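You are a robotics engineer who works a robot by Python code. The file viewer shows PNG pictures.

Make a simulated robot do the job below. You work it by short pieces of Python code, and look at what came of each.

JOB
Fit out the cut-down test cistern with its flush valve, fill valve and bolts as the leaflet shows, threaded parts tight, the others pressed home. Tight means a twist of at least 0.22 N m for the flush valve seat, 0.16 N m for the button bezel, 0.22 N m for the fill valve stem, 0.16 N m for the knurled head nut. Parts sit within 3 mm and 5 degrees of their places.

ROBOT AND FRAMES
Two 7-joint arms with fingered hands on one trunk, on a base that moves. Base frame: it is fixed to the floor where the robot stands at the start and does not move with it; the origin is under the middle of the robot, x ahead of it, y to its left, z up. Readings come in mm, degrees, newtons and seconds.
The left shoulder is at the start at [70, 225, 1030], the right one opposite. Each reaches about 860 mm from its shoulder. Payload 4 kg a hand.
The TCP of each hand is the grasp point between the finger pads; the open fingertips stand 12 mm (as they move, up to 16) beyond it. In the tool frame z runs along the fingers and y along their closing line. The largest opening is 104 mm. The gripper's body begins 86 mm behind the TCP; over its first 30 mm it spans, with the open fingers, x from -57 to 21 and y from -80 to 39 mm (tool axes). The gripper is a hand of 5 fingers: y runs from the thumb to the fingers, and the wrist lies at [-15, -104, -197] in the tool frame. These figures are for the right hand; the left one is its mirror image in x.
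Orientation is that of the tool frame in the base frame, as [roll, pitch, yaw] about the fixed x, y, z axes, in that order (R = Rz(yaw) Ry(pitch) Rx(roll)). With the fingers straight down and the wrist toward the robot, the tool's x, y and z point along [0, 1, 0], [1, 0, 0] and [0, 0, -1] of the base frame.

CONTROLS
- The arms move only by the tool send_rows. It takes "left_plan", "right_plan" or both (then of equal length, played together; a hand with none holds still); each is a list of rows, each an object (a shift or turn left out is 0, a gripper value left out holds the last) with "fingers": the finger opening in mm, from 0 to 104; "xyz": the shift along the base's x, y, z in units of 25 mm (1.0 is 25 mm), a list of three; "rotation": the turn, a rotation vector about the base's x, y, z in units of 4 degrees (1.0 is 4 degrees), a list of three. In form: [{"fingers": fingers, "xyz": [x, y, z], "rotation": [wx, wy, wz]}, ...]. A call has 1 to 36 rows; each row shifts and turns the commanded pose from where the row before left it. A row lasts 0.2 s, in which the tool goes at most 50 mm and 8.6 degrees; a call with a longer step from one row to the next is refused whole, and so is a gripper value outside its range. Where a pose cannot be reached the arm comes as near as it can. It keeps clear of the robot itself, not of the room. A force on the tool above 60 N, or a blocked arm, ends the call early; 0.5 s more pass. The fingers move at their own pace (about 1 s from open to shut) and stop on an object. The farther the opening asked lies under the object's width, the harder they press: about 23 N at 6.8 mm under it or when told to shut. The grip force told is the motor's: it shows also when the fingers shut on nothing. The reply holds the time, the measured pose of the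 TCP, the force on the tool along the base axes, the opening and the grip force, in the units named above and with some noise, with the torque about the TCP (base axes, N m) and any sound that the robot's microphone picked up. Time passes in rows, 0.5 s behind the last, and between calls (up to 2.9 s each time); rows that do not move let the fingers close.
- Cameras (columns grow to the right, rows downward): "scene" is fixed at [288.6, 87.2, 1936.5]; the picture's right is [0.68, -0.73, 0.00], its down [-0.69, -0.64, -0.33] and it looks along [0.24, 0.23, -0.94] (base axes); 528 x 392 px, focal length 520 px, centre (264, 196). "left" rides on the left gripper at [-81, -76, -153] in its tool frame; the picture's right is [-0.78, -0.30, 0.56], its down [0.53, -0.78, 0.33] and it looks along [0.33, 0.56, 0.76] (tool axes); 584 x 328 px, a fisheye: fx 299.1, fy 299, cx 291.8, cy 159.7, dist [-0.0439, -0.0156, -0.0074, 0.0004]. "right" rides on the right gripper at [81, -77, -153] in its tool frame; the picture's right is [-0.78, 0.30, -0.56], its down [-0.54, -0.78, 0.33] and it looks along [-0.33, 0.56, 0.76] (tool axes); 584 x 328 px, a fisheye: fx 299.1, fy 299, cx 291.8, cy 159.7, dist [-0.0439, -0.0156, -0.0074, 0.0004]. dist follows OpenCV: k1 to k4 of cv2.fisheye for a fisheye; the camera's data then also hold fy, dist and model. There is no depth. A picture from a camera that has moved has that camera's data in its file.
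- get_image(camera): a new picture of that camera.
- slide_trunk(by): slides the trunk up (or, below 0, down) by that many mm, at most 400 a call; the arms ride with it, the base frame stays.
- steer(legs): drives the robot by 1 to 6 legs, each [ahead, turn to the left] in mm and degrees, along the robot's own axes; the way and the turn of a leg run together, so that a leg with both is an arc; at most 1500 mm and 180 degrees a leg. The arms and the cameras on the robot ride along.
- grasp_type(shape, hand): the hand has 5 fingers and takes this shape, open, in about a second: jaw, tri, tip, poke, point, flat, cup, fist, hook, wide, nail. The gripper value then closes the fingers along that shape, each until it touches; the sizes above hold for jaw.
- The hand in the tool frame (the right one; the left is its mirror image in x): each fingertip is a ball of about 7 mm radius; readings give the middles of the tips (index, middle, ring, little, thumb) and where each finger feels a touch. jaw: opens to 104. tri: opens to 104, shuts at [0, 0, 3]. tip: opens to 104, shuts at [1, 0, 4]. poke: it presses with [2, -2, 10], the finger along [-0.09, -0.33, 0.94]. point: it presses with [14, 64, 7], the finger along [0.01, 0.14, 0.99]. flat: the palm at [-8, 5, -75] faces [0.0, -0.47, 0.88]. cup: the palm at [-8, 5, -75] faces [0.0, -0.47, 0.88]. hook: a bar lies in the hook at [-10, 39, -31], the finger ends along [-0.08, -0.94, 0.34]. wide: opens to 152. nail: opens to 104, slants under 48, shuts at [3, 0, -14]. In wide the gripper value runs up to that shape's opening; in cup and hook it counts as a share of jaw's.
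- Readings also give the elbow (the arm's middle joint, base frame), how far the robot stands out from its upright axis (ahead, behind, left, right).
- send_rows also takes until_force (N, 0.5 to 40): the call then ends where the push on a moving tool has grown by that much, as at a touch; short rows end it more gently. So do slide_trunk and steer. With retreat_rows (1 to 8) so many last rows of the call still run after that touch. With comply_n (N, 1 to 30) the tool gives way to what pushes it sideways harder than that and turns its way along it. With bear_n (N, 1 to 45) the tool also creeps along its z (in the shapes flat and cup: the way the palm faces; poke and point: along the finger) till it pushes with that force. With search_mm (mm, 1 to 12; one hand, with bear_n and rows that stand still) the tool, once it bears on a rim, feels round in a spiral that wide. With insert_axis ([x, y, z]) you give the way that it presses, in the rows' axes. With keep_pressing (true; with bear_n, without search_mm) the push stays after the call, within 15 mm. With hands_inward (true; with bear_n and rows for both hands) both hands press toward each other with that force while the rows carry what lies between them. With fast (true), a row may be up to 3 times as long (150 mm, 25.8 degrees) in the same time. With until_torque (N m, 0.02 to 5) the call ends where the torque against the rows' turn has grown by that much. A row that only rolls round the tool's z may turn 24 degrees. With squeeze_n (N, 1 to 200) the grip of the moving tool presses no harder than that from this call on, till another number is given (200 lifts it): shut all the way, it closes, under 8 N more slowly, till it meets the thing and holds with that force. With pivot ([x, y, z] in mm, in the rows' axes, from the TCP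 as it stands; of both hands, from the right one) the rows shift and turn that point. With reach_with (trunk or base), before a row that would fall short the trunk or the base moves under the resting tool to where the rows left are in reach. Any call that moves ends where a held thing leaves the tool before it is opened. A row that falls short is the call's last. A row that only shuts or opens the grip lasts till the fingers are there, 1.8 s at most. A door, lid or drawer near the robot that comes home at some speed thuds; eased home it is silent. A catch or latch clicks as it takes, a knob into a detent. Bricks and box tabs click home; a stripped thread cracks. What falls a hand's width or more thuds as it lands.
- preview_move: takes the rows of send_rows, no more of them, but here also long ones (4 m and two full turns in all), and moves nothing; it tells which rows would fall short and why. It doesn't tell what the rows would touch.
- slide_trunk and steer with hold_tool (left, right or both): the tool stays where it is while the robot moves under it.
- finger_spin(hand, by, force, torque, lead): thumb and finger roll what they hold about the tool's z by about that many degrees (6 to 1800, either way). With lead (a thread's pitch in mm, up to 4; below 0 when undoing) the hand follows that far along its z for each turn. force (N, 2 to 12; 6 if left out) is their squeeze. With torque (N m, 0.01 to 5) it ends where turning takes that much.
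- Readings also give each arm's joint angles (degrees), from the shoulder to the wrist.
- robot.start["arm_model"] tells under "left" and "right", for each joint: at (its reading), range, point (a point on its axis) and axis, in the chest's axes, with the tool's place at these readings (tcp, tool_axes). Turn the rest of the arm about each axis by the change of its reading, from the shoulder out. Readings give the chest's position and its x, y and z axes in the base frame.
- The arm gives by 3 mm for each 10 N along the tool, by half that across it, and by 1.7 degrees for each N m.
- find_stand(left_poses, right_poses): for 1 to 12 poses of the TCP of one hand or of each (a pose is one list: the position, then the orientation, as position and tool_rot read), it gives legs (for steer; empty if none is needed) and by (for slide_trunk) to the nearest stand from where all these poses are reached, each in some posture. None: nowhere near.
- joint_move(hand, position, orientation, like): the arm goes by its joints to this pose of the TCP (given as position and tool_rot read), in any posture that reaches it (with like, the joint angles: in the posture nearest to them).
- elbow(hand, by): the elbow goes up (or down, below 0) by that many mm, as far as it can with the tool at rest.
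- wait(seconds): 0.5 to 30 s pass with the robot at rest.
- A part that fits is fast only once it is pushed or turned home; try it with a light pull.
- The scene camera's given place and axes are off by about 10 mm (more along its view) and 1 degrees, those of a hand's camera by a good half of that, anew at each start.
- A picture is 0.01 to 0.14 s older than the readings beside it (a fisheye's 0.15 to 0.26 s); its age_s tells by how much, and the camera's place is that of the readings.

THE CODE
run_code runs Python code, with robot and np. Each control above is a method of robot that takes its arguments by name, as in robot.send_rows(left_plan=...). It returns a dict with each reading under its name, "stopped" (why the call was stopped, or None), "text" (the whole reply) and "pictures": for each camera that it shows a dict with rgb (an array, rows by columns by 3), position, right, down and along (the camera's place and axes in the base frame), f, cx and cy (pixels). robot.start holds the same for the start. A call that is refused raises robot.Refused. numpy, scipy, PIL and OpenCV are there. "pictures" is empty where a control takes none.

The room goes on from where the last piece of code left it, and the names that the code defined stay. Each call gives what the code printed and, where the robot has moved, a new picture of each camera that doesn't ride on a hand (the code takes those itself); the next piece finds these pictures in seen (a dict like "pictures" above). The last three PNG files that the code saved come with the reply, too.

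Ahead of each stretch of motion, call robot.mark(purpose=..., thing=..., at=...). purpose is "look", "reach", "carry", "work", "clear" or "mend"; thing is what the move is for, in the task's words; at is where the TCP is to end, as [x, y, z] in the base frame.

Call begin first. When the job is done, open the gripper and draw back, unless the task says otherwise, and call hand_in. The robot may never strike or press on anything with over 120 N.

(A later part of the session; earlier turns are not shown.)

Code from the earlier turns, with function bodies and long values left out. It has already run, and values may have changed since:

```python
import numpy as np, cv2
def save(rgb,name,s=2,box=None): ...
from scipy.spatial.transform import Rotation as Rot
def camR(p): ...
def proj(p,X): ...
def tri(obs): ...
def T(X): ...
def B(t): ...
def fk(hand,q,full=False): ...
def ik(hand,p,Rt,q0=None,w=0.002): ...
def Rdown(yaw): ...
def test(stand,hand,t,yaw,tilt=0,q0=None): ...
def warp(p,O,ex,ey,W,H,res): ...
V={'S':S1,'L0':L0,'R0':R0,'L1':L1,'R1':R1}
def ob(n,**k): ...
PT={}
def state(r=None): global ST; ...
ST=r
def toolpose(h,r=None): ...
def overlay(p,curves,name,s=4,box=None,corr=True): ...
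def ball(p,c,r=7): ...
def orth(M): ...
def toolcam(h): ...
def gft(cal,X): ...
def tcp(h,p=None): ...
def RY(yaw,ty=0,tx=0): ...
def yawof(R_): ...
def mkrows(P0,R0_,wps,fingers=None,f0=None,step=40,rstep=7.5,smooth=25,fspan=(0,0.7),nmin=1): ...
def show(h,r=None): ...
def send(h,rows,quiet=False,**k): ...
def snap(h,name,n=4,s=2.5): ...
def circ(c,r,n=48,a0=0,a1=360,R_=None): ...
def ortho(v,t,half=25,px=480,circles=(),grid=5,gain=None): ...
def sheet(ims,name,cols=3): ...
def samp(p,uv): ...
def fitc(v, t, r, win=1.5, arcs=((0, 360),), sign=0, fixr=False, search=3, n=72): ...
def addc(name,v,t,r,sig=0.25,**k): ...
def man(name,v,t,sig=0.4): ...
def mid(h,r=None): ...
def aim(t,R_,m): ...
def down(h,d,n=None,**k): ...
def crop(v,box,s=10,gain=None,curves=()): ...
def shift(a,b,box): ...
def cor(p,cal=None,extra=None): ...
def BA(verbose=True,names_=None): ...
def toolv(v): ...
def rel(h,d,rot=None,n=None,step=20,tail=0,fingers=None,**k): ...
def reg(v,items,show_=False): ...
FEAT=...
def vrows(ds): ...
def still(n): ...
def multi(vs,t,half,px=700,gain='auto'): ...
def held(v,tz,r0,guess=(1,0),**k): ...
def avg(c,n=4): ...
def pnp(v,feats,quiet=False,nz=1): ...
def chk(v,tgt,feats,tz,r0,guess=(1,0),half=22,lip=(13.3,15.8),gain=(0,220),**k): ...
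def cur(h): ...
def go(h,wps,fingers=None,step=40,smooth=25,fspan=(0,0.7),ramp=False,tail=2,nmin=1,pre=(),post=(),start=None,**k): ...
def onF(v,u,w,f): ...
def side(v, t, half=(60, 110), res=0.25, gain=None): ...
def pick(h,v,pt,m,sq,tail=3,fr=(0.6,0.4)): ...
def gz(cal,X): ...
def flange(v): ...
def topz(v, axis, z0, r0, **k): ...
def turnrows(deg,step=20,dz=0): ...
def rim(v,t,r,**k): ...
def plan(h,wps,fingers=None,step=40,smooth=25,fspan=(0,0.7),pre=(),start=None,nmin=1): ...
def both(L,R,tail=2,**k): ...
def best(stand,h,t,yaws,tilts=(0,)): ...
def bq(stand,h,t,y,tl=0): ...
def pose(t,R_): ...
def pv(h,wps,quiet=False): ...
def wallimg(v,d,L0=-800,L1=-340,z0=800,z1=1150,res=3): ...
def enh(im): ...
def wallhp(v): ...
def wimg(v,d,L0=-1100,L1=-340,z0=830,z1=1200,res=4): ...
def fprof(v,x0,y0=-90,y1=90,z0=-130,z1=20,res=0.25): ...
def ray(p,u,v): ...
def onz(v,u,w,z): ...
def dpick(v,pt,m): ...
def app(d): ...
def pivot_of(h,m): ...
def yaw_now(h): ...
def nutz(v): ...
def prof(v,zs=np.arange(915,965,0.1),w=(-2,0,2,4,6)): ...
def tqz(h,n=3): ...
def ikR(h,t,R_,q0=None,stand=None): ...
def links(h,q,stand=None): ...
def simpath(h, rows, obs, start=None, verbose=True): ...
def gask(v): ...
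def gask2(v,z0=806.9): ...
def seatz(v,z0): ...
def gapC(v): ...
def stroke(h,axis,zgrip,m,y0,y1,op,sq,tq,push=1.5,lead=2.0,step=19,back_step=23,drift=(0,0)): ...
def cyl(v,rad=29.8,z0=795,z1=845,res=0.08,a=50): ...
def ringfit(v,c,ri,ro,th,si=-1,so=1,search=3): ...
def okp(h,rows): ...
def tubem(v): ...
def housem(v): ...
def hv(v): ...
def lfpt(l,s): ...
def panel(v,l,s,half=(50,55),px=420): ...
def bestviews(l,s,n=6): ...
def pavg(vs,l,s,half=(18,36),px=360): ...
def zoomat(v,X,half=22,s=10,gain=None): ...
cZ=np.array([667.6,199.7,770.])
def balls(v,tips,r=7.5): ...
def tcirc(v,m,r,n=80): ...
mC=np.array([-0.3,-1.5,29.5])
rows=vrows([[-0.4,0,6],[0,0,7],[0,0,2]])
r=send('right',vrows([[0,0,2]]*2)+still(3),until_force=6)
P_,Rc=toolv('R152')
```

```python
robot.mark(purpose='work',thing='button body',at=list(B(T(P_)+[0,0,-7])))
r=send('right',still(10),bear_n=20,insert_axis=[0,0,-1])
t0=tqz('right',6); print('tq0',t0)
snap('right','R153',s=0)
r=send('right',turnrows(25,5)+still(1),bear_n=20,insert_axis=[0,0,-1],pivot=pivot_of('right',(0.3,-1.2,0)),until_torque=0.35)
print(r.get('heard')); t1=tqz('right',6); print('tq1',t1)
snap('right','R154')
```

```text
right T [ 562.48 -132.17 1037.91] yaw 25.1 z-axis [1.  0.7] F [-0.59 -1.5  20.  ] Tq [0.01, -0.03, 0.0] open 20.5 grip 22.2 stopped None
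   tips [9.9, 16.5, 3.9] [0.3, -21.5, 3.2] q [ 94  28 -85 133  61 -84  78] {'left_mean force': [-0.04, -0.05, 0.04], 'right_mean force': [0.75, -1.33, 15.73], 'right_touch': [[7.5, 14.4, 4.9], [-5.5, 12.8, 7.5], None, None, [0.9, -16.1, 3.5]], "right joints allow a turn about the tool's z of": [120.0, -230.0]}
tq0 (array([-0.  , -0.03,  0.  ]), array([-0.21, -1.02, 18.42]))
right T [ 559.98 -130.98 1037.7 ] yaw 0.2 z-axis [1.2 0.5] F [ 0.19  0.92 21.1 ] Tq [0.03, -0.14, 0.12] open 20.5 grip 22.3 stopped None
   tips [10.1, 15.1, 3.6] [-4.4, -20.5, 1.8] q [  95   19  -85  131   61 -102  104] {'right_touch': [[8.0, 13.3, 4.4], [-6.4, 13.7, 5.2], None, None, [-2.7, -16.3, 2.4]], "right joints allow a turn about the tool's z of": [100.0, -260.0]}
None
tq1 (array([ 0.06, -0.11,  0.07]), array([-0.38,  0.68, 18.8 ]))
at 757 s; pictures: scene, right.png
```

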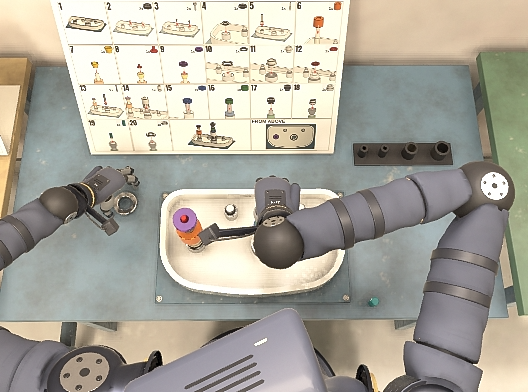

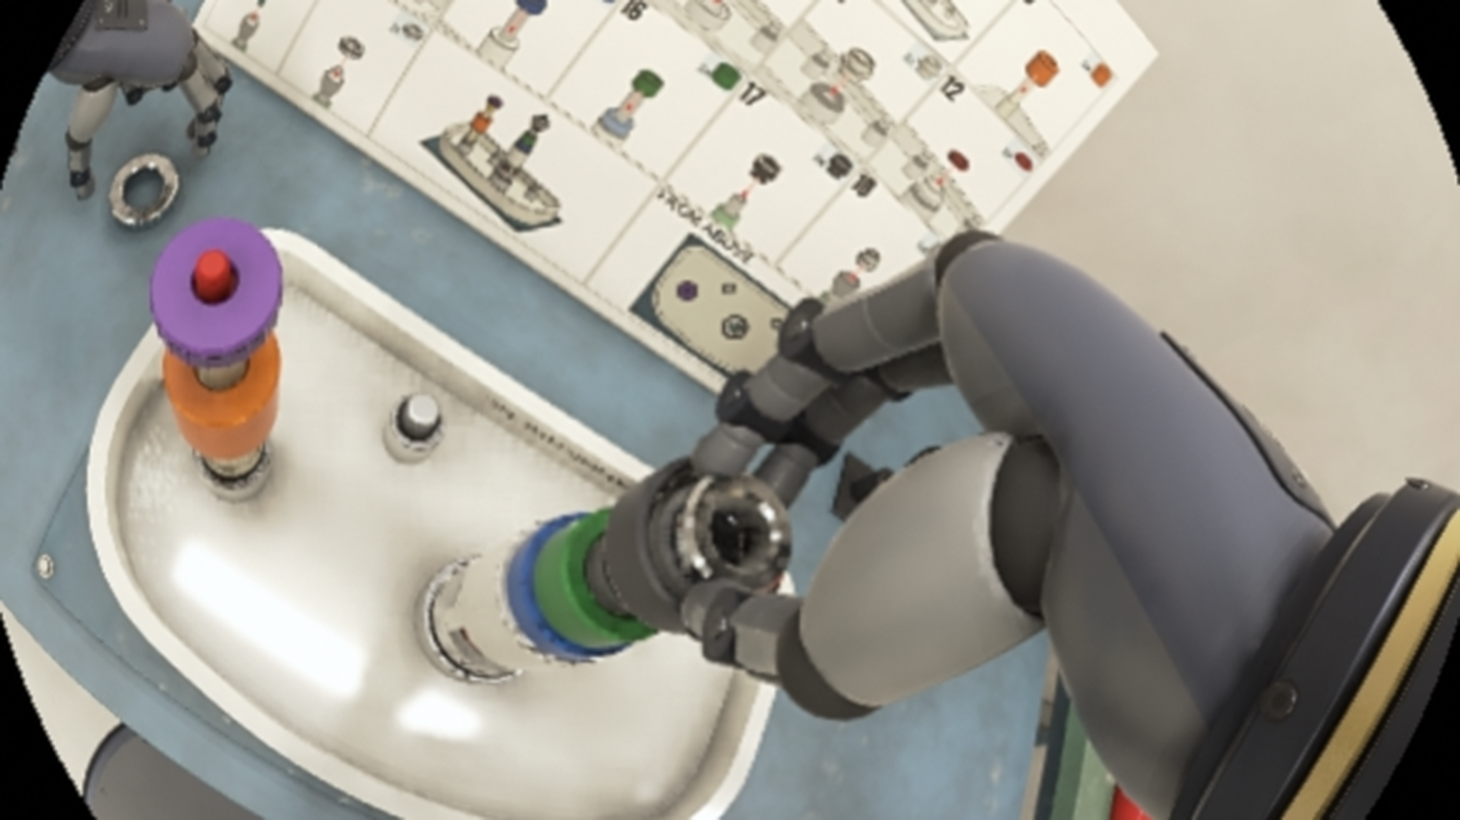

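```python
OB=[('valve',566,25.6,26,985),('cap',561.8,-135.1,23,1039),('house',561.4,-135,29,971)]
cP=np.array([431.9,-374.1,797.4])
PR=T(toolv('R154')[0]); print(PR)
for yw in (10,25,40,60):
    RP=RY(yw); hP=aim((cP[0],cP[1],822),RP,(0,0,4))
    rows=plan('right',[(PR+[0,0,22],RY(0)),((535,-215,1060),RY(10)),((450,-350,930),RP),(hP+[0,0,18],RP),(hP,RP),(hP+[0,0,-30],RP)],step=38,smooth=35)
    print(yw,len(rows)); okp('right',rows); simpath('right',rows,OB); print(ikR('right',hP,RP))
for k in ('L69','L70','L72'): print(k,fitc(k,cP,7.5,search=4,sign=0))
```

```text
[ 561.45 -133.57 1037.45]
10 13
right right hand would fall short: row 4, 5, 6, 7, 8, 9, 10, 11, 12 (row 4: joint 4 at its end (1 is at the shoulder); short by 21.0 mm and 1.0 degrees; another posture of the arm reaches the last pose; with reach_with the robot looks for a place from which the rows are in reach)
right fingertips at the l
right SHORT end mid tips [ 429.46 -376.53  784.25]
{('ik', 'err'): -65}
([-42, 45, 4, 144, 26, -58, 21], 23.8)
25 13
right right hand would fall short: row 4, 5, 6, 7, 8, 9, 10, 11, 12 (row 4: joint 4 at its end (1 is at the shoulder); short by 21.0 mm and 2.0 degrees; another posture of the arm reaches the last pose; with reach_with the robot looks for a place from which the rows are in reach)
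right fingertips at the l
right SHORT end mid tips [ 430.17 -376.51  784.25]
{('ik', 'err'): -54}
([-19, 89, -33, 144, 8, -36, 61], 10.0)
40 13
right right hand would fall short: row 4, 5, 6, 7, 8, 9, 10, 11, 12 (row 4: joint 4 at its end (1 is at the shoulder); short by 22.0 mm and 3.0 degrees; another posture of the arm reaches the last pose; with reach_with the robot looks for a place from which the rows are in reach)
right fingertips at the l
right SHORT end mid tips [ 430.54 -377.21  784.25]
{('ik', 'err'): -42}
([8, 91, -57, 143, 23, -28, 38], 0.0)
60 15
right right hand would fall short: row 4, 5, 6, 7, 8, 9, 10, 11, 12, 13, 14 (row 4: joint 4 at its end (1 is at the shoulder); short by 11.0 mm and 2.0 degrees; another posture of the arm reaches the last pose; with reach_with the robot looks for a place from which the rows are in reach)
right fingertips 
right SHORT end mid tips [ 431.09 -377.73  784.25]
{('ik', 'err'): -30}
([10, 90, -54, 137, 66, -25, -16], 0.0)
L69 (array([ 428.57, -373.36,  797.4 ]), np.float64(7.735578089668232), 0.396592555252121)
L70 (array([ 430.97, -372.81,  797.4 ]), np.float64(6.700054852802726), 0.17291624017551904)
L72 (array([ 431.07, -373.38,  797.4 ]), np.float64(7.829617021485556), 0.4381097993768015)
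at 757 s; pictures: scene
```

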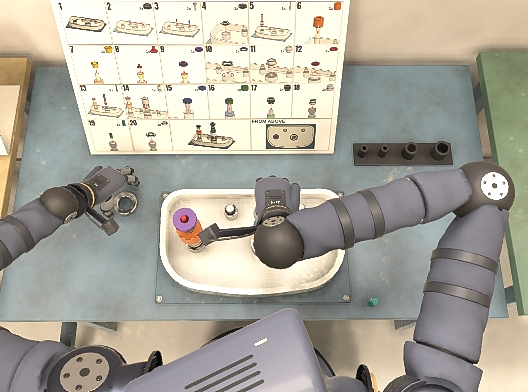

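```python
for yw,via in ((70,(520,-385,900)),(85,(520,-380,905)),(100,(510,-375,915))):
    RP=RY(yw); hP=aim((cP[0],cP[1],822),RP,(0,0,4))
    rows=plan('right',[(PR+[0,0,24],RY(2)),((575,-230,1050),RY(25)),(via,RY(yw-8)),(hP+[4,0,18],RP),(hP,RP),(hP+[0,0,-30],RP)],step=38,smooth=35)
    print(yw,len(rows)); okp('right',rows); simpath('right',rows,OB); print(ikR('right',hP,RP))
```

```text
70 15
right ok end mid tips [ 431.61 -377.18  784.25]
{('ik', 'err'): 0}
([12, 88, -52, 135, 83, -31, -38], 0.0)
85 16
right ok end mid tips [ 432.49 -377.33  784.25]
{('ik', 'err'): 0}
([11, 84, -46, 131, 95, -44, -59], 0.0)
100 18
right ok end mid tips [ 432.85 -377.32  784.25]
{('ik', 'err'): 0}
([16, 78, -46, 127, 98, -58, -72], 0.0)
at 757 s; pictures: scene
```

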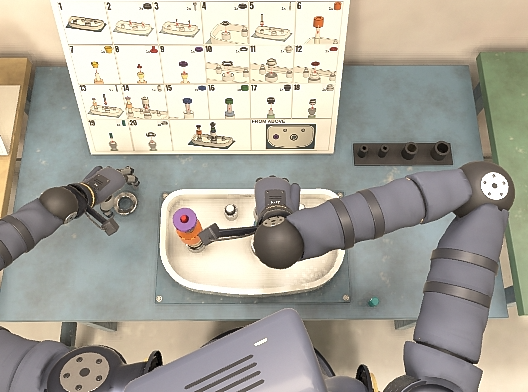

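```python
RP=RY(70); hP=aim((cP[0],cP[1],822),RP,(0,0,4))
pre=vrows([[0,0,4.5],[0,0,3.5]])+[{'xyz':[0,0,0]},{'fingers':44}]
rows=plan('right',[(PR+[0,0,24],RY(2)),((575,-230,1050),RY(25)),((520,-385,900),RY(62)),(hP+[4,0,18],RP),(hP,RP)],step=38,smooth=30,pre=pre,start=(B(PR),RY(0.2)))
rows[-5]['fingers']=32
if okp('right',rows):
    robot.mark(purpose='reach',thing='teal button pin',at=list(B(hP)))
    r=send('right',rows+still(2))
    snap('right','R155')
```

```text
right ok end mid tips [ 431.79 -377.35  822.25]
right T [ 429.51 -373.84  825.56] yaw 69.9 z-axis [0.4 0.5] F [ 0.29 -0.13  0.9 ] Tq [-0.01, 0.02, 0.0] open 33.0 grip 0.0 stopped None
   tips [8.7, 22.7, 3.8] [0.6, -23.9, 2.5] q [  61   89 -103  134   84  -28  -40] {'left_mean force': [-0.07, -0.25, 0.27], 'right_mean force': [0.13, 0.44, -0.4], "right joints allow a turn about the tool's z of": [10.0, -220.0]}
at 762 s; pictures: scene, right.png
```

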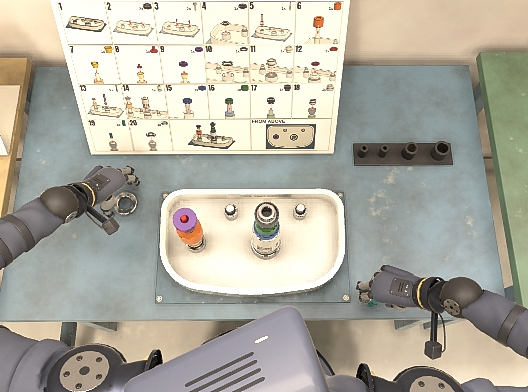

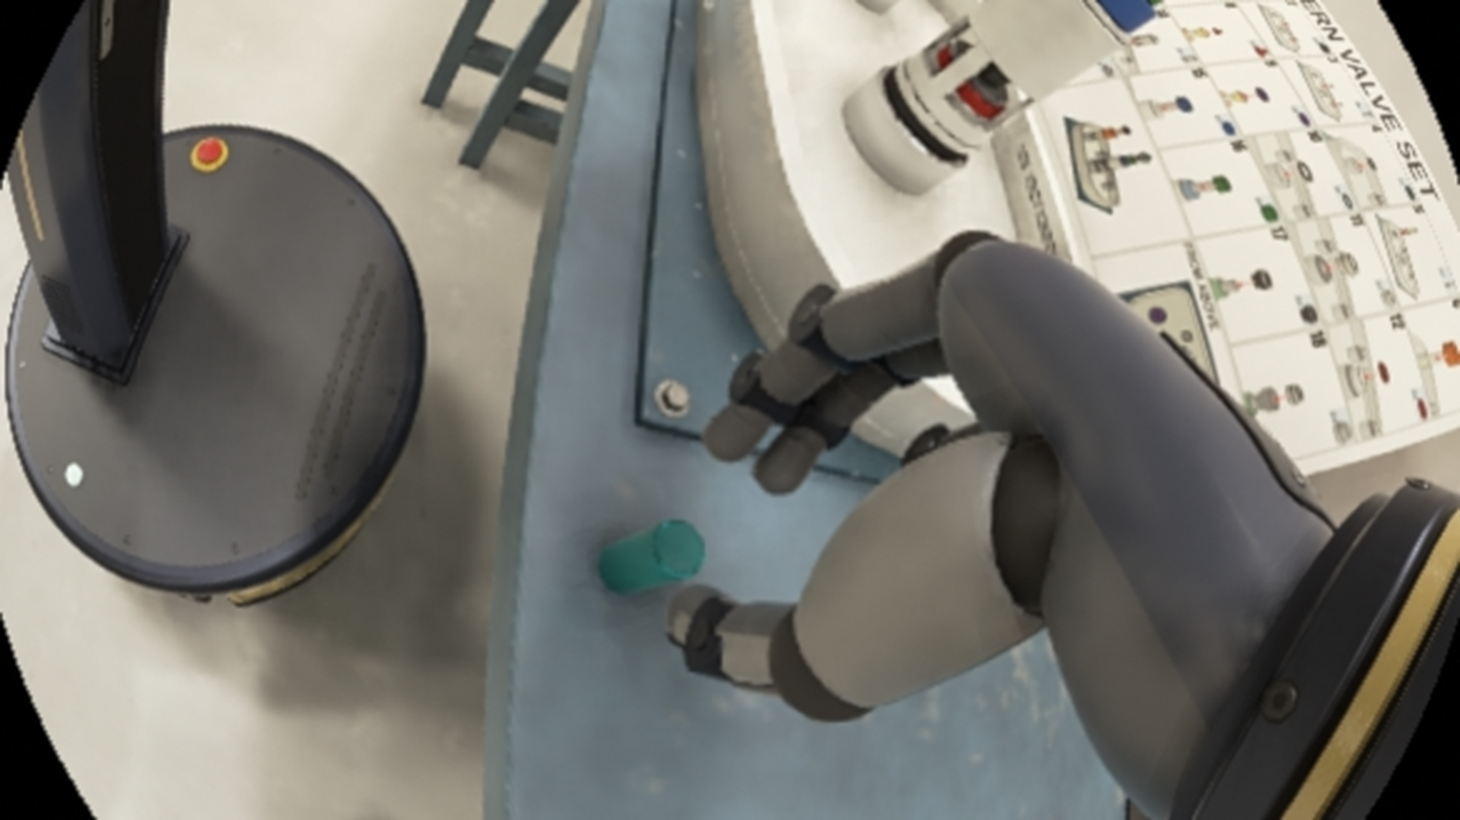

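```python
v='R155'
for z in (795.5,797.4): print(z,fitc(v,(cP[0],cP[1],z),7.8,search=4,sign=1,arcs=((-80,110),)))
print('foot',fitc(v,(cP[0],cP[1],760.5),7.8,search=4,sign=1,arcs=((125,285),)))
im1=ortho(v,cP,half=25,px=600,circles=[(*cP,7.8),(cP[0],cP[1],760,7.8)])
im2=crop(v,(335,0,435,100),6)
sheet([im1,im2],'a.png',2)
v='L74'
for z in (768,770,772): print(z,fitc(v,(cZ[0],cZ[1],z),28,search=4,sign=-1,arcs=((-70,100),)),fitc(v,(cZ[0],cZ[1],z),16.5,search=4,sign=1,arcs=((120,280),)))
sheet([ortho(v,cZ,half=40,px=720,circles=[(*cZ,28.2),(*cZ,16.5),(cZ[0],cZ[1],759.5,28.2),(cZ[0],cZ[1],759.5,16)]),ortho(v,cZ,half=40,px=720,gain='auto')],'b.png',2)
res=[]
for k,p in V.items():
    if p.get('cam') not in ('left','right'): continue
    q=cor(p); d=q['position']-B(cZ); uv=proj(q,B(cZ)[None])[0]
    if np.linalg.norm(d)<450 and 20<uv[0]<564 and 15<uv[1]<315 and (-d)@q['along']>0: res.append((round(np.linalg.norm(d)),round(np.degrees(np.arcsin(d[2]/np.linalg.norm(d)))),k))
print(sorted(res,key=lambda x:x[1])[:25])
```

```text
795.5 (array([ 431.24, -374.44,  795.5 ]), np.float64(8.173530085677703), 0.22695805424798857)
797.4 (array([ 430.14, -374.96,  797.4 ]), np.float64(8.080299573859355), 0.22176985927496848)
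foot (array([ 430.5, -375.3,  760.5]), np.float64(7.890061820245149), 0.14153767606146395)
768 (array([670.13, 201.39, 768.  ]), np.float64(28.2723739993323), 0.3117384479867858) (array([670.61, 201.51, 768.  ]), np.float64(17.550978494808778), 0.21252610882267967)
770 (array([669.01, 201.08, 770.  ]), np.float64(27.993355529484116), 0.31407876955807057) (array([669.48, 201.19, 770.  ]), np.float64(17.359419394555395), 0.20516433453124766)
772 (array([667.92, 200.73, 772.  ]), np.float64(27.67613809558788), 0.2739499008533682) (array([668.34, 200.86, 772.  ]), np.float64(17.169569904270308), 0.2675809145833184)
[(387, 35, 'R68'), (389, 35, 'R69'), (334, 36, 'R55'), (383, 36, 'R67'), (344, 37, 'R54'), (350, 39, 'R56'), (269, 41, 'L4'), (312, 43, 'R49'), (256, 43, 'L11'), (315, 44, 'R50'), (375, 44, 'L56'), (289, 45, 'L3'), (271, 45, 'L41'), (271, 45, 'L42'), (274, 47, 'L10'), (435, 48, 'R66'), (404, 48, 'L53'), (404, 48, 'L54'), (405, 48, 'L55'), (392, 49, 'R73'), (392, 49, 'R74'), (433, 50, 'R62'), (432, 50, 'R63'), (429, 50, 'R64'), (206, 53, 'L47')]
at 762 s; pictures: a.png, b.png
```

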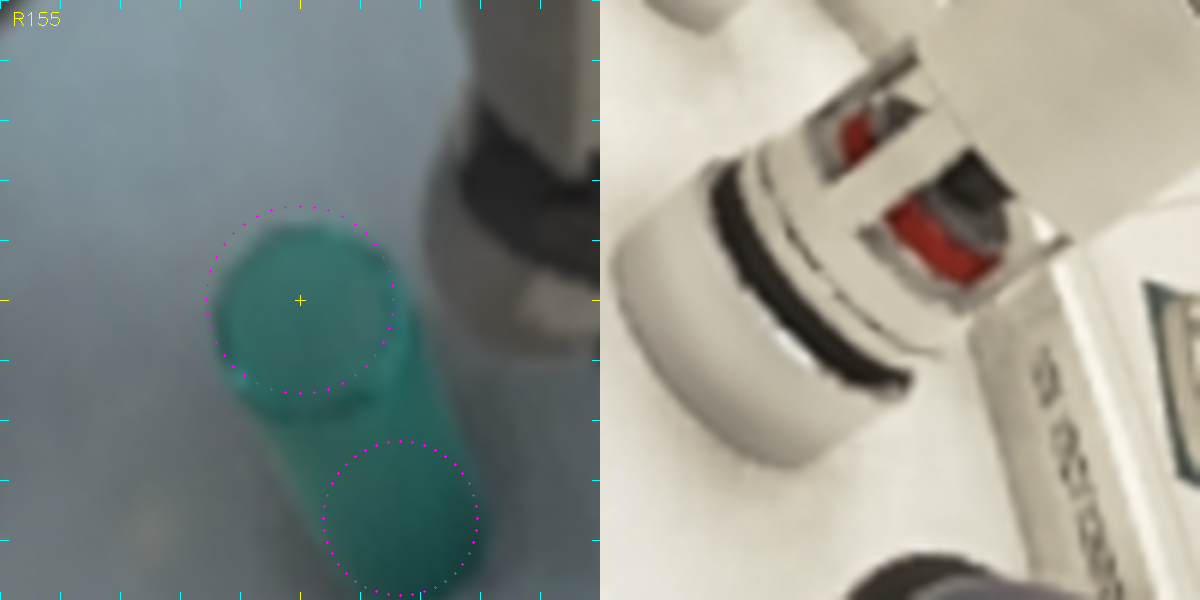

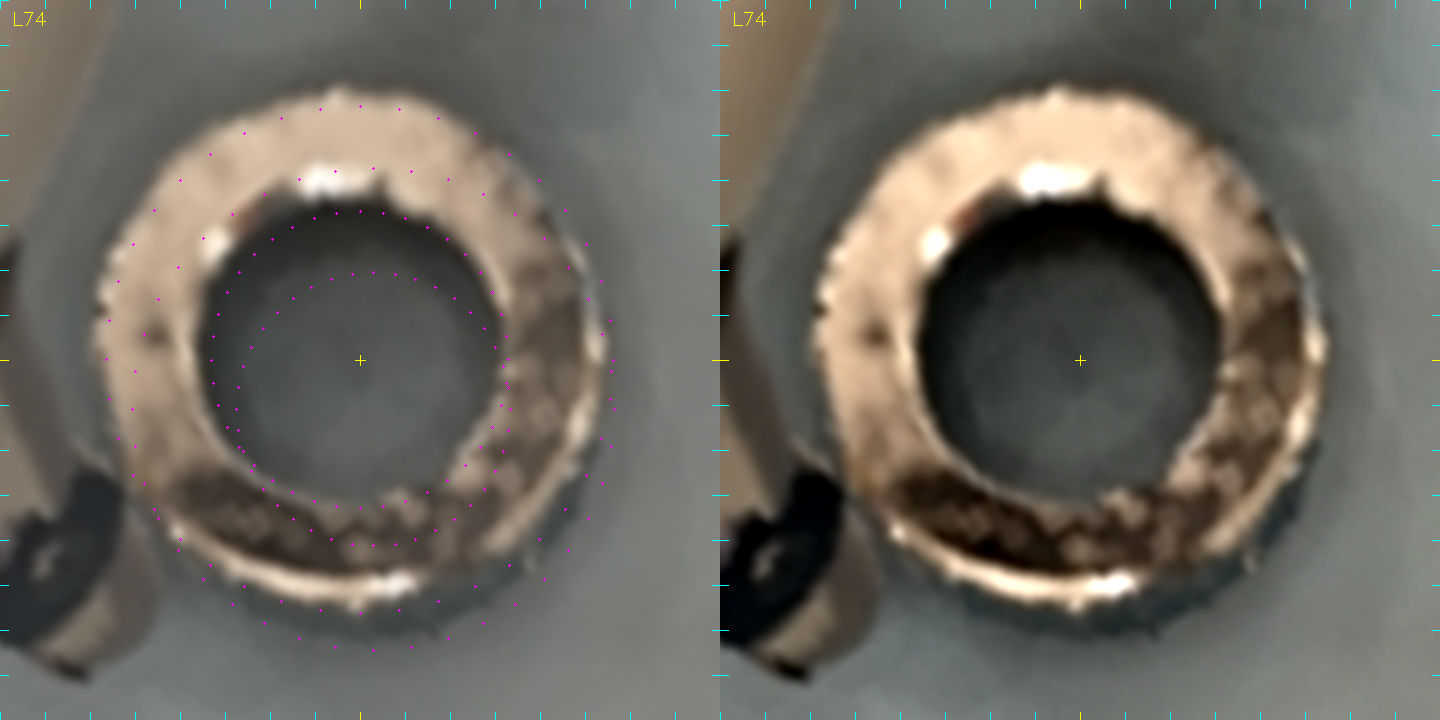

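```python
cP=np.array([430.4,-375.1,797.0]); cZ=np.array([669.2,201.1,770.])
sheet([side(k,(668.5,200.5,765),half=(40,36),res=1/6.) for k in ('L4','L11','L41','L3','L10','L47')],'b.png',3)
mP=(0,-1.2,4)
robot.mark(purpose='reach',thing='teal button pin',at=list(B(aim((cP[0],cP[1],790.5),RP,mP))))
ok=pick('right','R155',(cP[0],cP[1],790.0),mP,9,fr=(0.45,0.4,0.15)); print(ok,ST['right_fingertips'])
snap('right','R156')
```

```text
move [  1.27  -0.17 -31.55]
right T [ 433.07 -373.62  793.16] yaw 69.8 z-axis [0.4 0.5] F [-0.35 -0.22 -0.6 ] Tq [-0.01, 0.01, 0.01] open 11.2 grip 7.9 stopped None
   tips [8.4, 12.5, 4.4] [-0.4, -12.5, 2.9] q [  58   85 -104  130   81  -24  -40] {'left_mean force': [-0.05, -0.07, -0.01], 'right_mean force': [0.02, 0.09, 0.22], 'right_touch': [[5.7, 8.9, 4.7], [-5.0, 7.9, 3.6], None, None, [1.4, -6.8, 3.2]], "right joints allow a turn about the tool's z of": [0.0, -220.0]}
True [[8.4, 12.5, 4.4], [-8.6, 11.2, 3.1], [-25.0, -7.0, -62.0], [-35.2, -8.3, -67.5], [-0.4, -12.5, 2.9]]
at 765 s; pictures: scene, b.png, right.png
```

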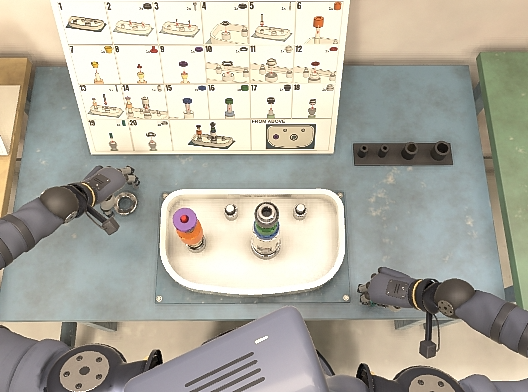

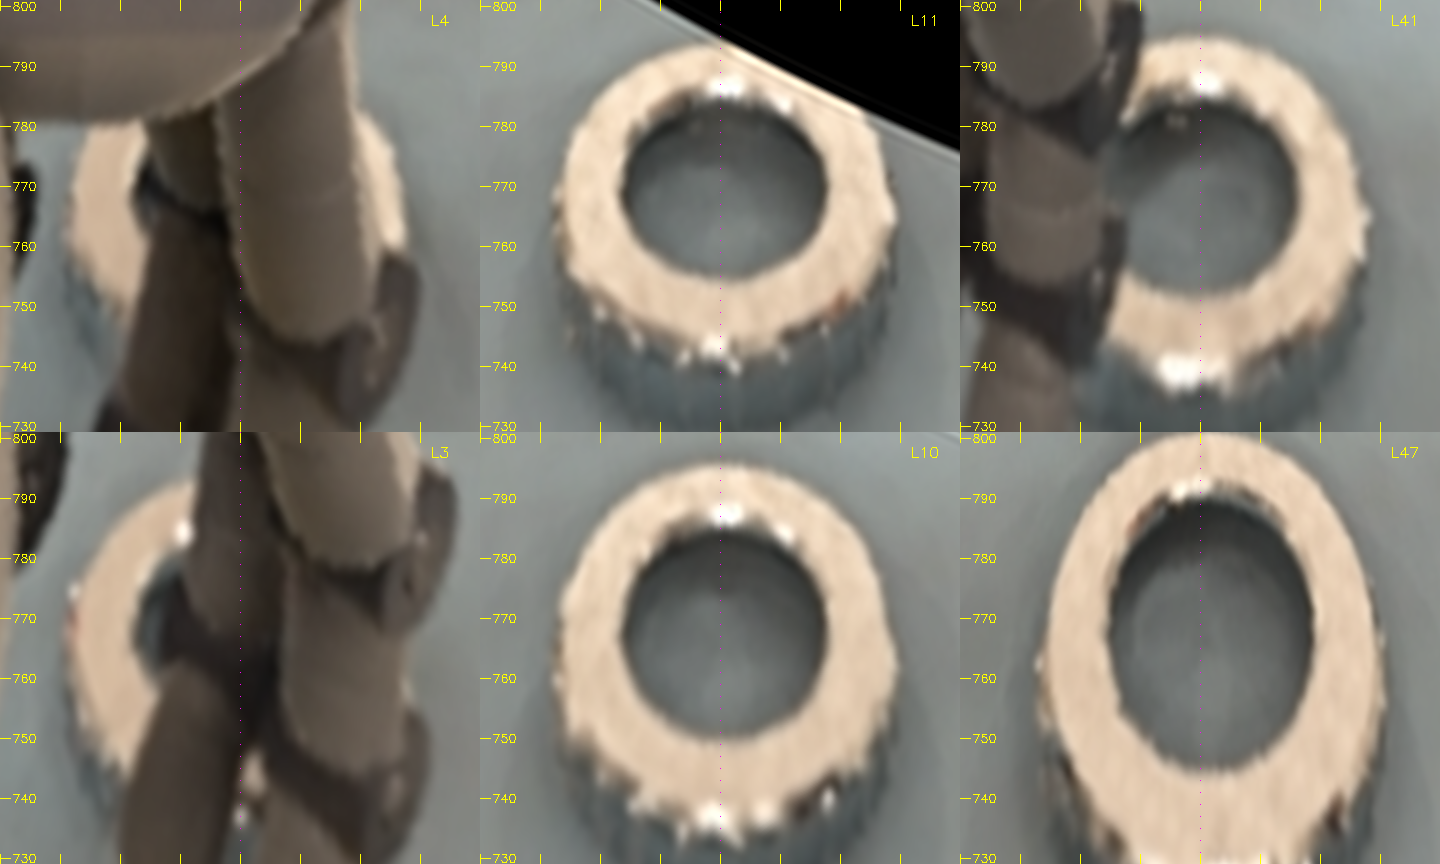

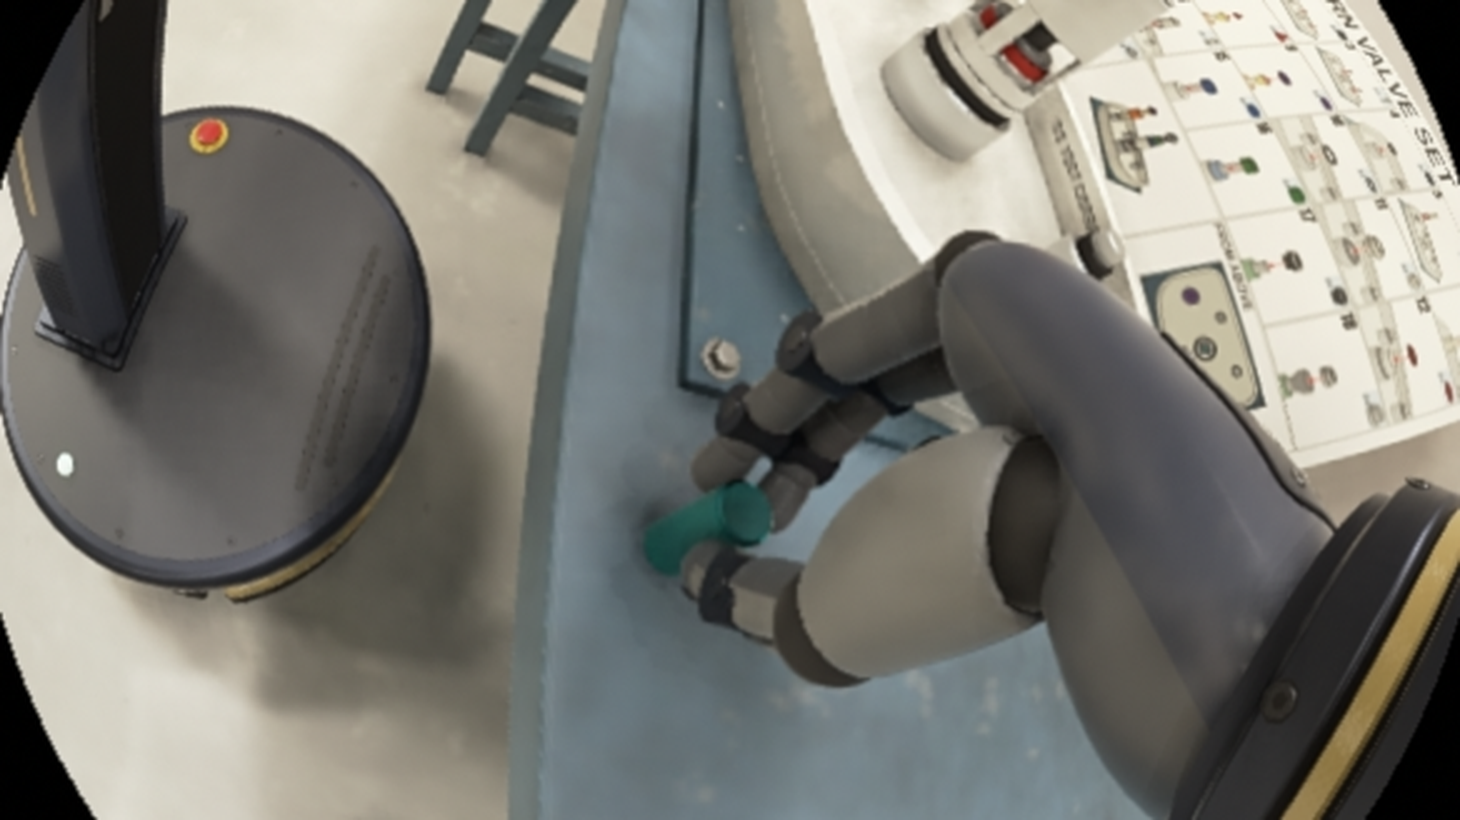

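```python
v='R156'; P_,Rc=toolv(v)
p1,r2,e=fitc(v,(432.5,-373.5,797),8.0,search=3,sign=0); print(p1,r2,e,Rc.T@(B(p1)-P_))
p2,r2,e=fitc(v,(432.5,-373.5,760.5),7.9,search=3,sign=1,arcs=((125,270),)); print(p2,r2,e,Rc.T@(B(p2)-P_))
mPb=Rc.T@(B(p2-[0,0,1])-P_)
RP2=RY(30)
tP=aim((561.5+22,-134.8-10,1038.5+16),RP2,mPb); print(tP)
rows=plan('right',[(T(P_)+[2,0,40],RP),((525,-385,905),RY(62)),((590,-240,1070),RY(38)),(tP,RP2)],step=34,smooth=50)
print(len(rows)); simpath('right',rows,OB)
if okp('right',rows) and np.abs((Rc.T@(B(p1)-B(p2)))[:2]).max()<2.5:
    robot.mark(purpose='carry',thing='teal button pin',at=list(B(tP)))
    r=send('right',rows+still(2))
    print(ST['right_fingertips'])
    snap('right','R157')
```

```text
[ 433.56 -371.61  797.  ] 7.366099369766798 0.42729773293274387 [ 0.22  2.1  -3.82]
[ 432.09 -374.21  760.5 ] 7.440634662650541 0.211532888545817 [ 0.83 -1.25 32.64]
[ 585.01 -144.9  1088.14]
16
{('ik', 'err'): 0}
right ok end mid tips [ 584.65 -145.48 1084.75]
at 765 s; pictures: scene
```

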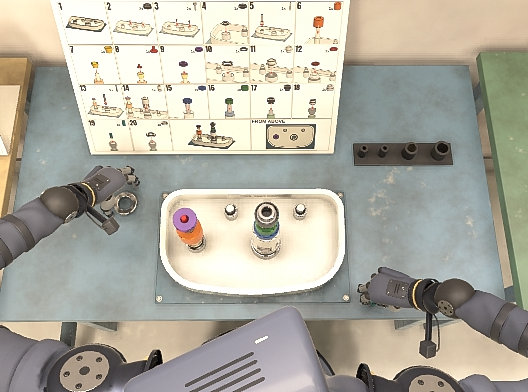

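```python
a=Rc.T@(B(p2)-B(p1)); a/=np.linalg.norm(a); print(a)
def Rfor(yaw,a):
    # tool orientation at this yaw that makes the tool-frame direction a point straight down
    ax=np.cross(a,[0,0,1.]); s=np.linalg.norm(ax); return RY(yaw)@Rot.from_rotvec(ax/s*np.arcsin(s)).as_matrix()
RP2=Rfor(30,a); print(RP2@a)
tP=aim((561.5+22,-134.8-10,1038.5+16),RP2,mPb)
rows=plan('right',[(T(P_)+[2,0,40],RP),((525,-385,905),RY(62)),((590,-240,1070),RY(38)),(tP,RP2)],step=34,smooth=50)
if okp('right',rows):
    robot.mark(purpose='carry',thing='teal button pin',at=list(B(tP)))
    r=send('right',rows+still(2))
    print(ST['right_fingertips'])
    snap('right','R157')
```

```text
[ 0.02 -0.09  1.  ]
[ 0.  0. -1.]
right ok end mid tips [ 582.2  -146.61 1085.  ]
right T [ 582.02 -146.78 1087.03] yaw 30.2 z-axis [5. 2.] F [ 0.63  0.37 -0.4 ] Tq [-0.0, 0.01, 0.03] open 9.7 grip 9.0 stopped None
   tips [8.1, 14.4, 4.0] [-0.7, -10.9, 2.1] q [102  34 -84 132  67 -76  68] {'left_mean force': [-0.19, -0.33, -0.53], 'right_mean force': [-0.06, 0.14, 0.26], 'right_touch': [[6.3, 8.7, 4.2], [-4.0, 6.2, 2.8], None, None, [1.6, -6.5, 2.9]], "right joints allow a turn about the tool's z of": [140.0, -220.0]}
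[[8.1, 14.4, 4.0], [-8.9, 9.2, 3.4], [-24.3, -3.6, -65.9], [-36.8, -5.9, -71.0], [-0.7, -10.9, 2.1]]
at 769 s; pictures: scene, right.png
```

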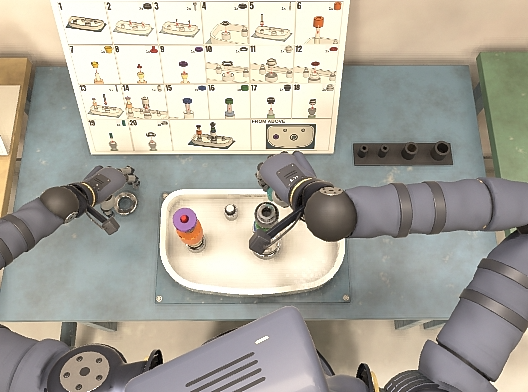

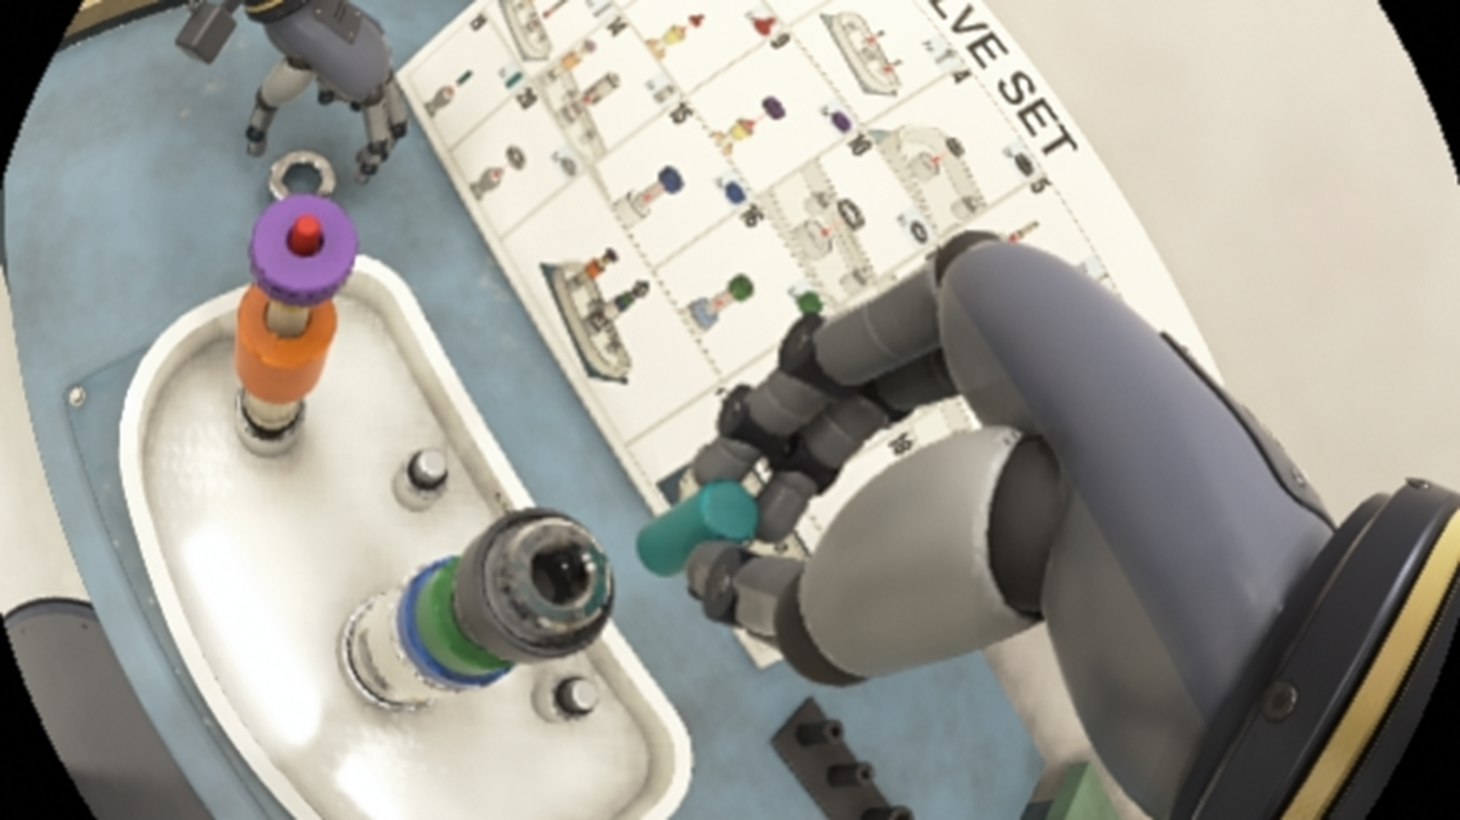

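```python
v='R157'; P_,Rc=toolv(v)
a1=T(P_+Rc@[2.5,2.3,-3.8]); a2=T(P_+Rc@[2.5,-1,32.6])
p1,r2,e=fitc(v,a1,7.9,search=3,sign=0,arcs=((-110,70),),fixr=True); print('top',p1,r2,e,Rc.T@(B(p1)-P_))
p2,r2,e=fitc(v,a2,7.9,search=3,sign=1,arcs=((95,235),),fixr=True); print('foot',p2,r2,e,Rc.T@(B(p2)-P_))
k1,r2,e=fitc(v,(561.5,-134.8,1023.5),22.8,search=3,sign=1,arcs=((-120,90),)); print('cup out',k1,r2,e)
k2,r2,e=fitc(v,(561.5,-134.8,1038),9.0,search=3,sign=1); print('bore',k2,r2,e)
print(fitc(v,T(PT['b2top']),FEAT['b2top'][0],**FEAT['b2top'][1]),fitc(v,T(PT['b1top']),FEAT['b1top'][0],**FEAT['b1top'][1]))
im1=crop(v,(240,175,320,255),8.75,curves=[circ(B(p1),7.9,40),circ(B(p2),7.9,40)])
im2=ortho(v,(k1[0],k1[1],1038),half=30,px=700,gain=(0,220),circles=[(k1[0],k1[1],1038,15.4),(k1[0],k1[1],1038,9),(*k1,22.8)])
sheet([im1,im2],'a.png',2)
```

```text
top [ 579.25 -142.9  1090.99] 7.9 0.3409870063806073 [ 4.7  -0.08 -4.05]
foot [ 581.74 -144.7  1054.44] 7.9 0.14478791882253114 [ 2.39 -2.2  32.49]
cup out [ 561.32 -136.03 1023.5 ] 22.96570755536722 0.22145251957089337
bore [ 559.39 -135.67 1038.  ] 8.820199419356712 0.1913659939289909
(array([634.13, -55.93, 827.4 ]), np.float64(7.891773104183626), 0.6153321493729633) (array([ 635.43, -214.62,  827.4 ]), np.float64(7.825507524447006), 0.3534390685099169)
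at 769 s; pictures: a.png
```

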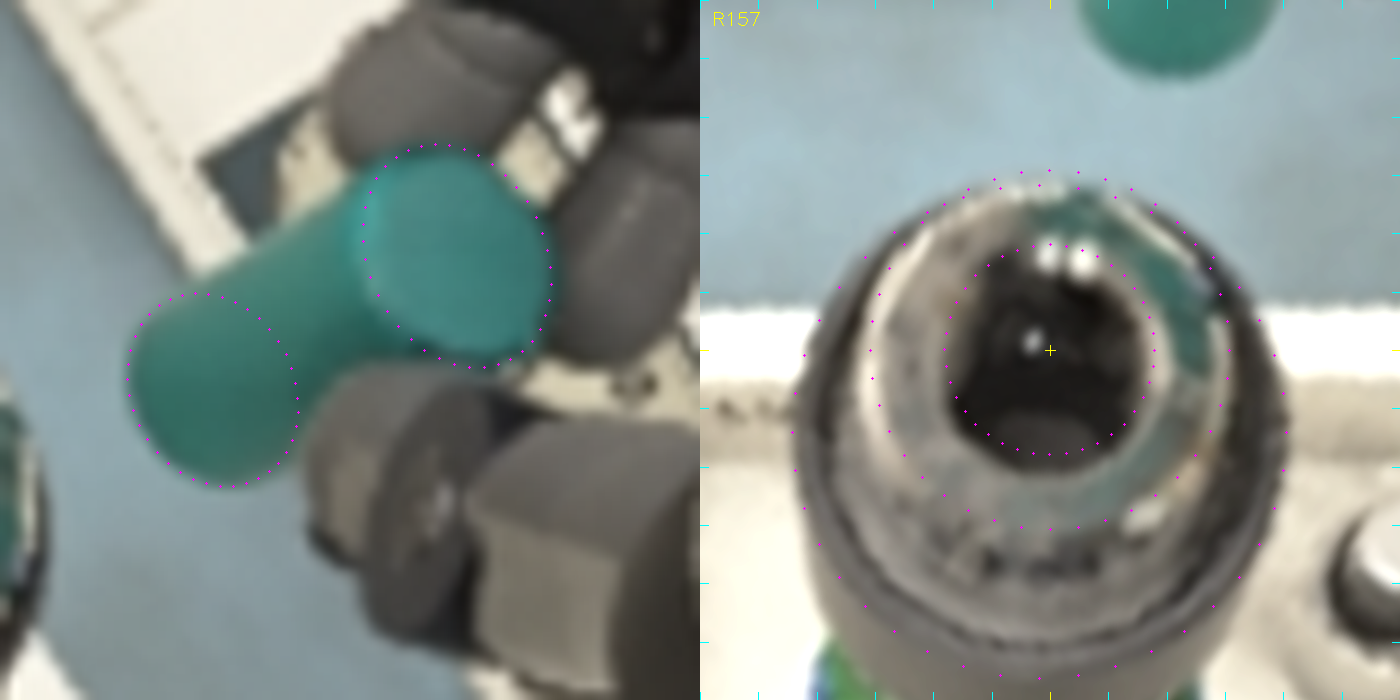

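```python
dx=np.array([560.5-582.6,-135.8+144.9,0])
robot.mark(purpose='carry',thing='teal button pin',at=list(B(T(P_)+dx+[0,0,-39])))
rows=vrows([dx*0.55+[0,0,-2],dx*0.4+[0,0,-4],dx*0.05+[0,0,-3]])
r=send('right',rows+still(1),quiet=True)
r=send('right',vrows([[0,0,-2.5]]*4+[[0,0,-4]]*4+[[0,0,-2]]*4)+still(2),until_force=2.5)
print(r.get('heard'),ST['right_fingertips'])
snap('right','R158')
```

```text
right T [ 558.73 -137.   1050.01] yaw 30.3 z-axis [5.  1.9] F [0.12 0.71 0.6 ] Tq [-0.01, 0.01, 0.03] open 11.5 grip 9.6 stopped stopped in row 12 (right hand): the force on the tool changed by as much as was asked; the commanded pose now lies on the row's line, as far along as the tool got
   tips [8.4, 13.9, 4.4] [-0.3, -10.9, 1.7] q [ 98  32 -87 136  59 -78  75] {'right_touch': [[7.7, 9.8, 4.4], [-3.3, 5.2, 0.6], None, None, [2.1, -7.3, 4.4]], "right joints allow a turn about the tool's z of": [100.0, -230.0], 'stopped in row 12 (right hand)': "the force on the tool changed by as much as was asked; the commanded pose now lies on the row's line, as far along as the tool got"}
None [[8.4, 13.9, 4.4], [-9.2, 7.0, 1.3], [-24.3, -3.6, -65.9], [-36.8, -5.9, -71.0], [-0.3, -10.9, 1.7]]
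at 773 s; pictures: scene, right.png
```

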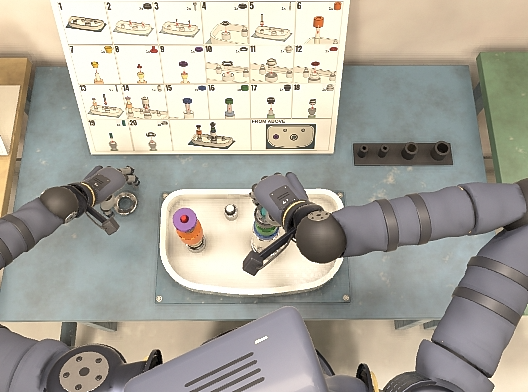

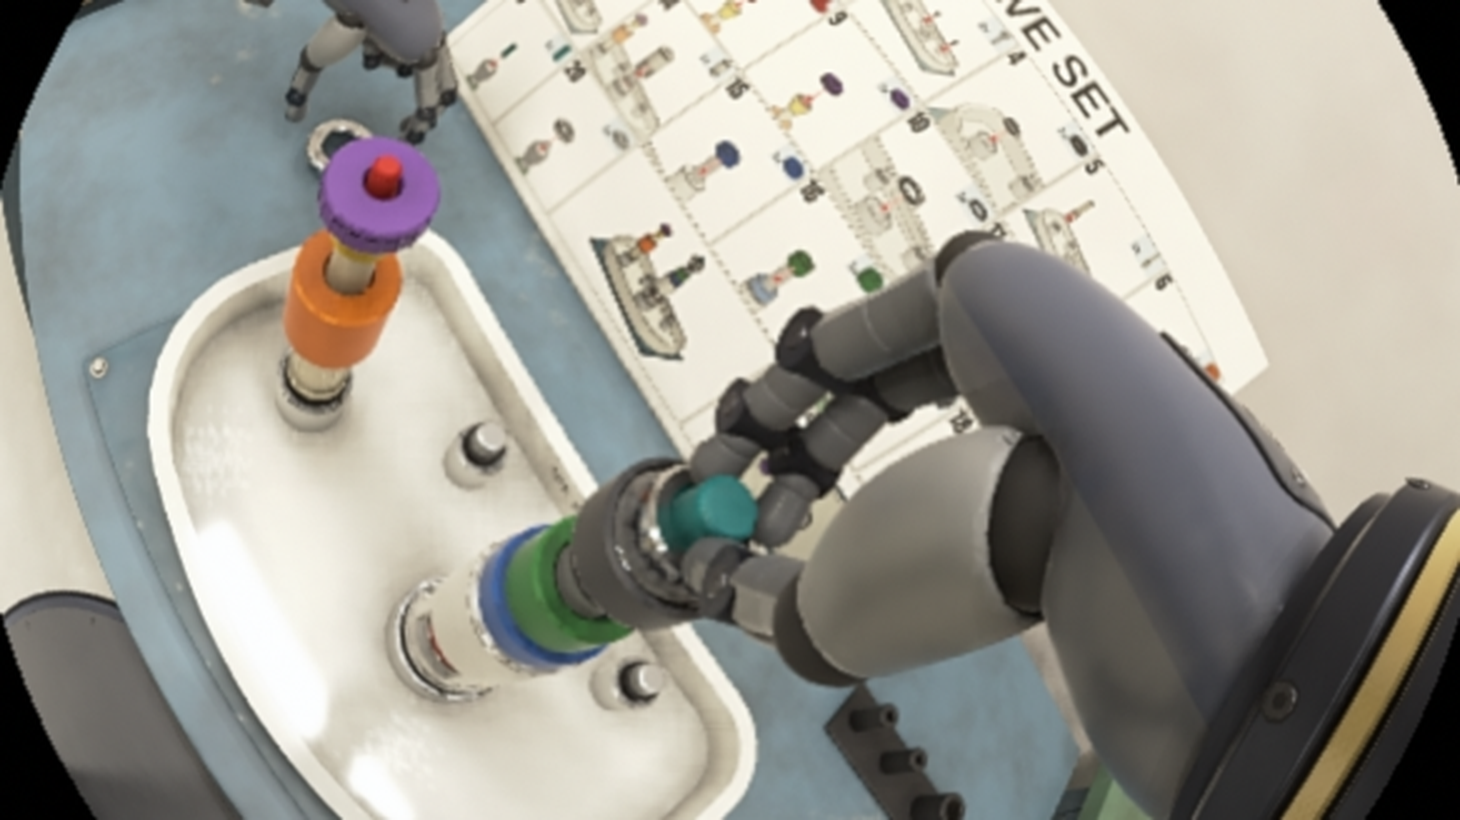

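```python
P_,Rc=toolv('R158')
tq_=aim((560.8,-135.2,1064),RY(30),(0,1,4))
robot.mark(purpose='work',thing='teal button pin',at=list(B(tq_+[0,0,-8])))
rows=plan('right',[(tq_,RY(30))],pre=[{'fingers':24}],nmin=2)
r=send('right',rows+still(2))
print(r.get('heard'))
snap('right','R159')
v='R159'
ims=[crop(k,(225,165,325,265),7) for k in ('R158','R159')]
sheet(ims,'a.png',2)
k1,r2,e=fitc(v,(561.5,-134.8,1023.5),22.8,search=3,sign=1,arcs=((-120,-50),(40,90)),fixr=True); print('cup out',k1,r2,e)
for z in (1044,1047,1050): print(z,fitc(v,(k1[0],k1[1],z),7.9,search=3,sign=0,arcs=((-110,70),),fixr=True))
```

```text
right T [ 559.8  -135.03 1066.98] yaw 29.8 z-axis [-0.2  0.1] F [ 0.77  0.38 -0.6 ] Tq [-0.03, -0.01, 0.0] open 24.8 grip 0.0 stopped None
   tips [8.0, 18.7, 4.6] [0.6, -19.4, 3.2] q [101  30 -84 131  70 -79  71] {'left_mean force': [-0.09, 0.19, 0.03], 'right_mean force': [-0.19, -0.47, -0.13], "right joints allow a turn about the tool's z of": [130.0, -230.0]}
None
cup out [ 561.66 -135.48 1023.5 ] 22.8 0.262686878691871
1044 (array([ 563.84, -134.72, 1044.  ]), 7.9, 0.607377967214779)
1047 (array([ 561.75, -134.37, 1047.  ]), 7.9, 0.6416314349909339)
1050 (array([ 559.52, -132.73, 1050.  ]), 7.9, 0.30124595485846417)
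at 775 s; pictures: scene, right.png, a.png
```

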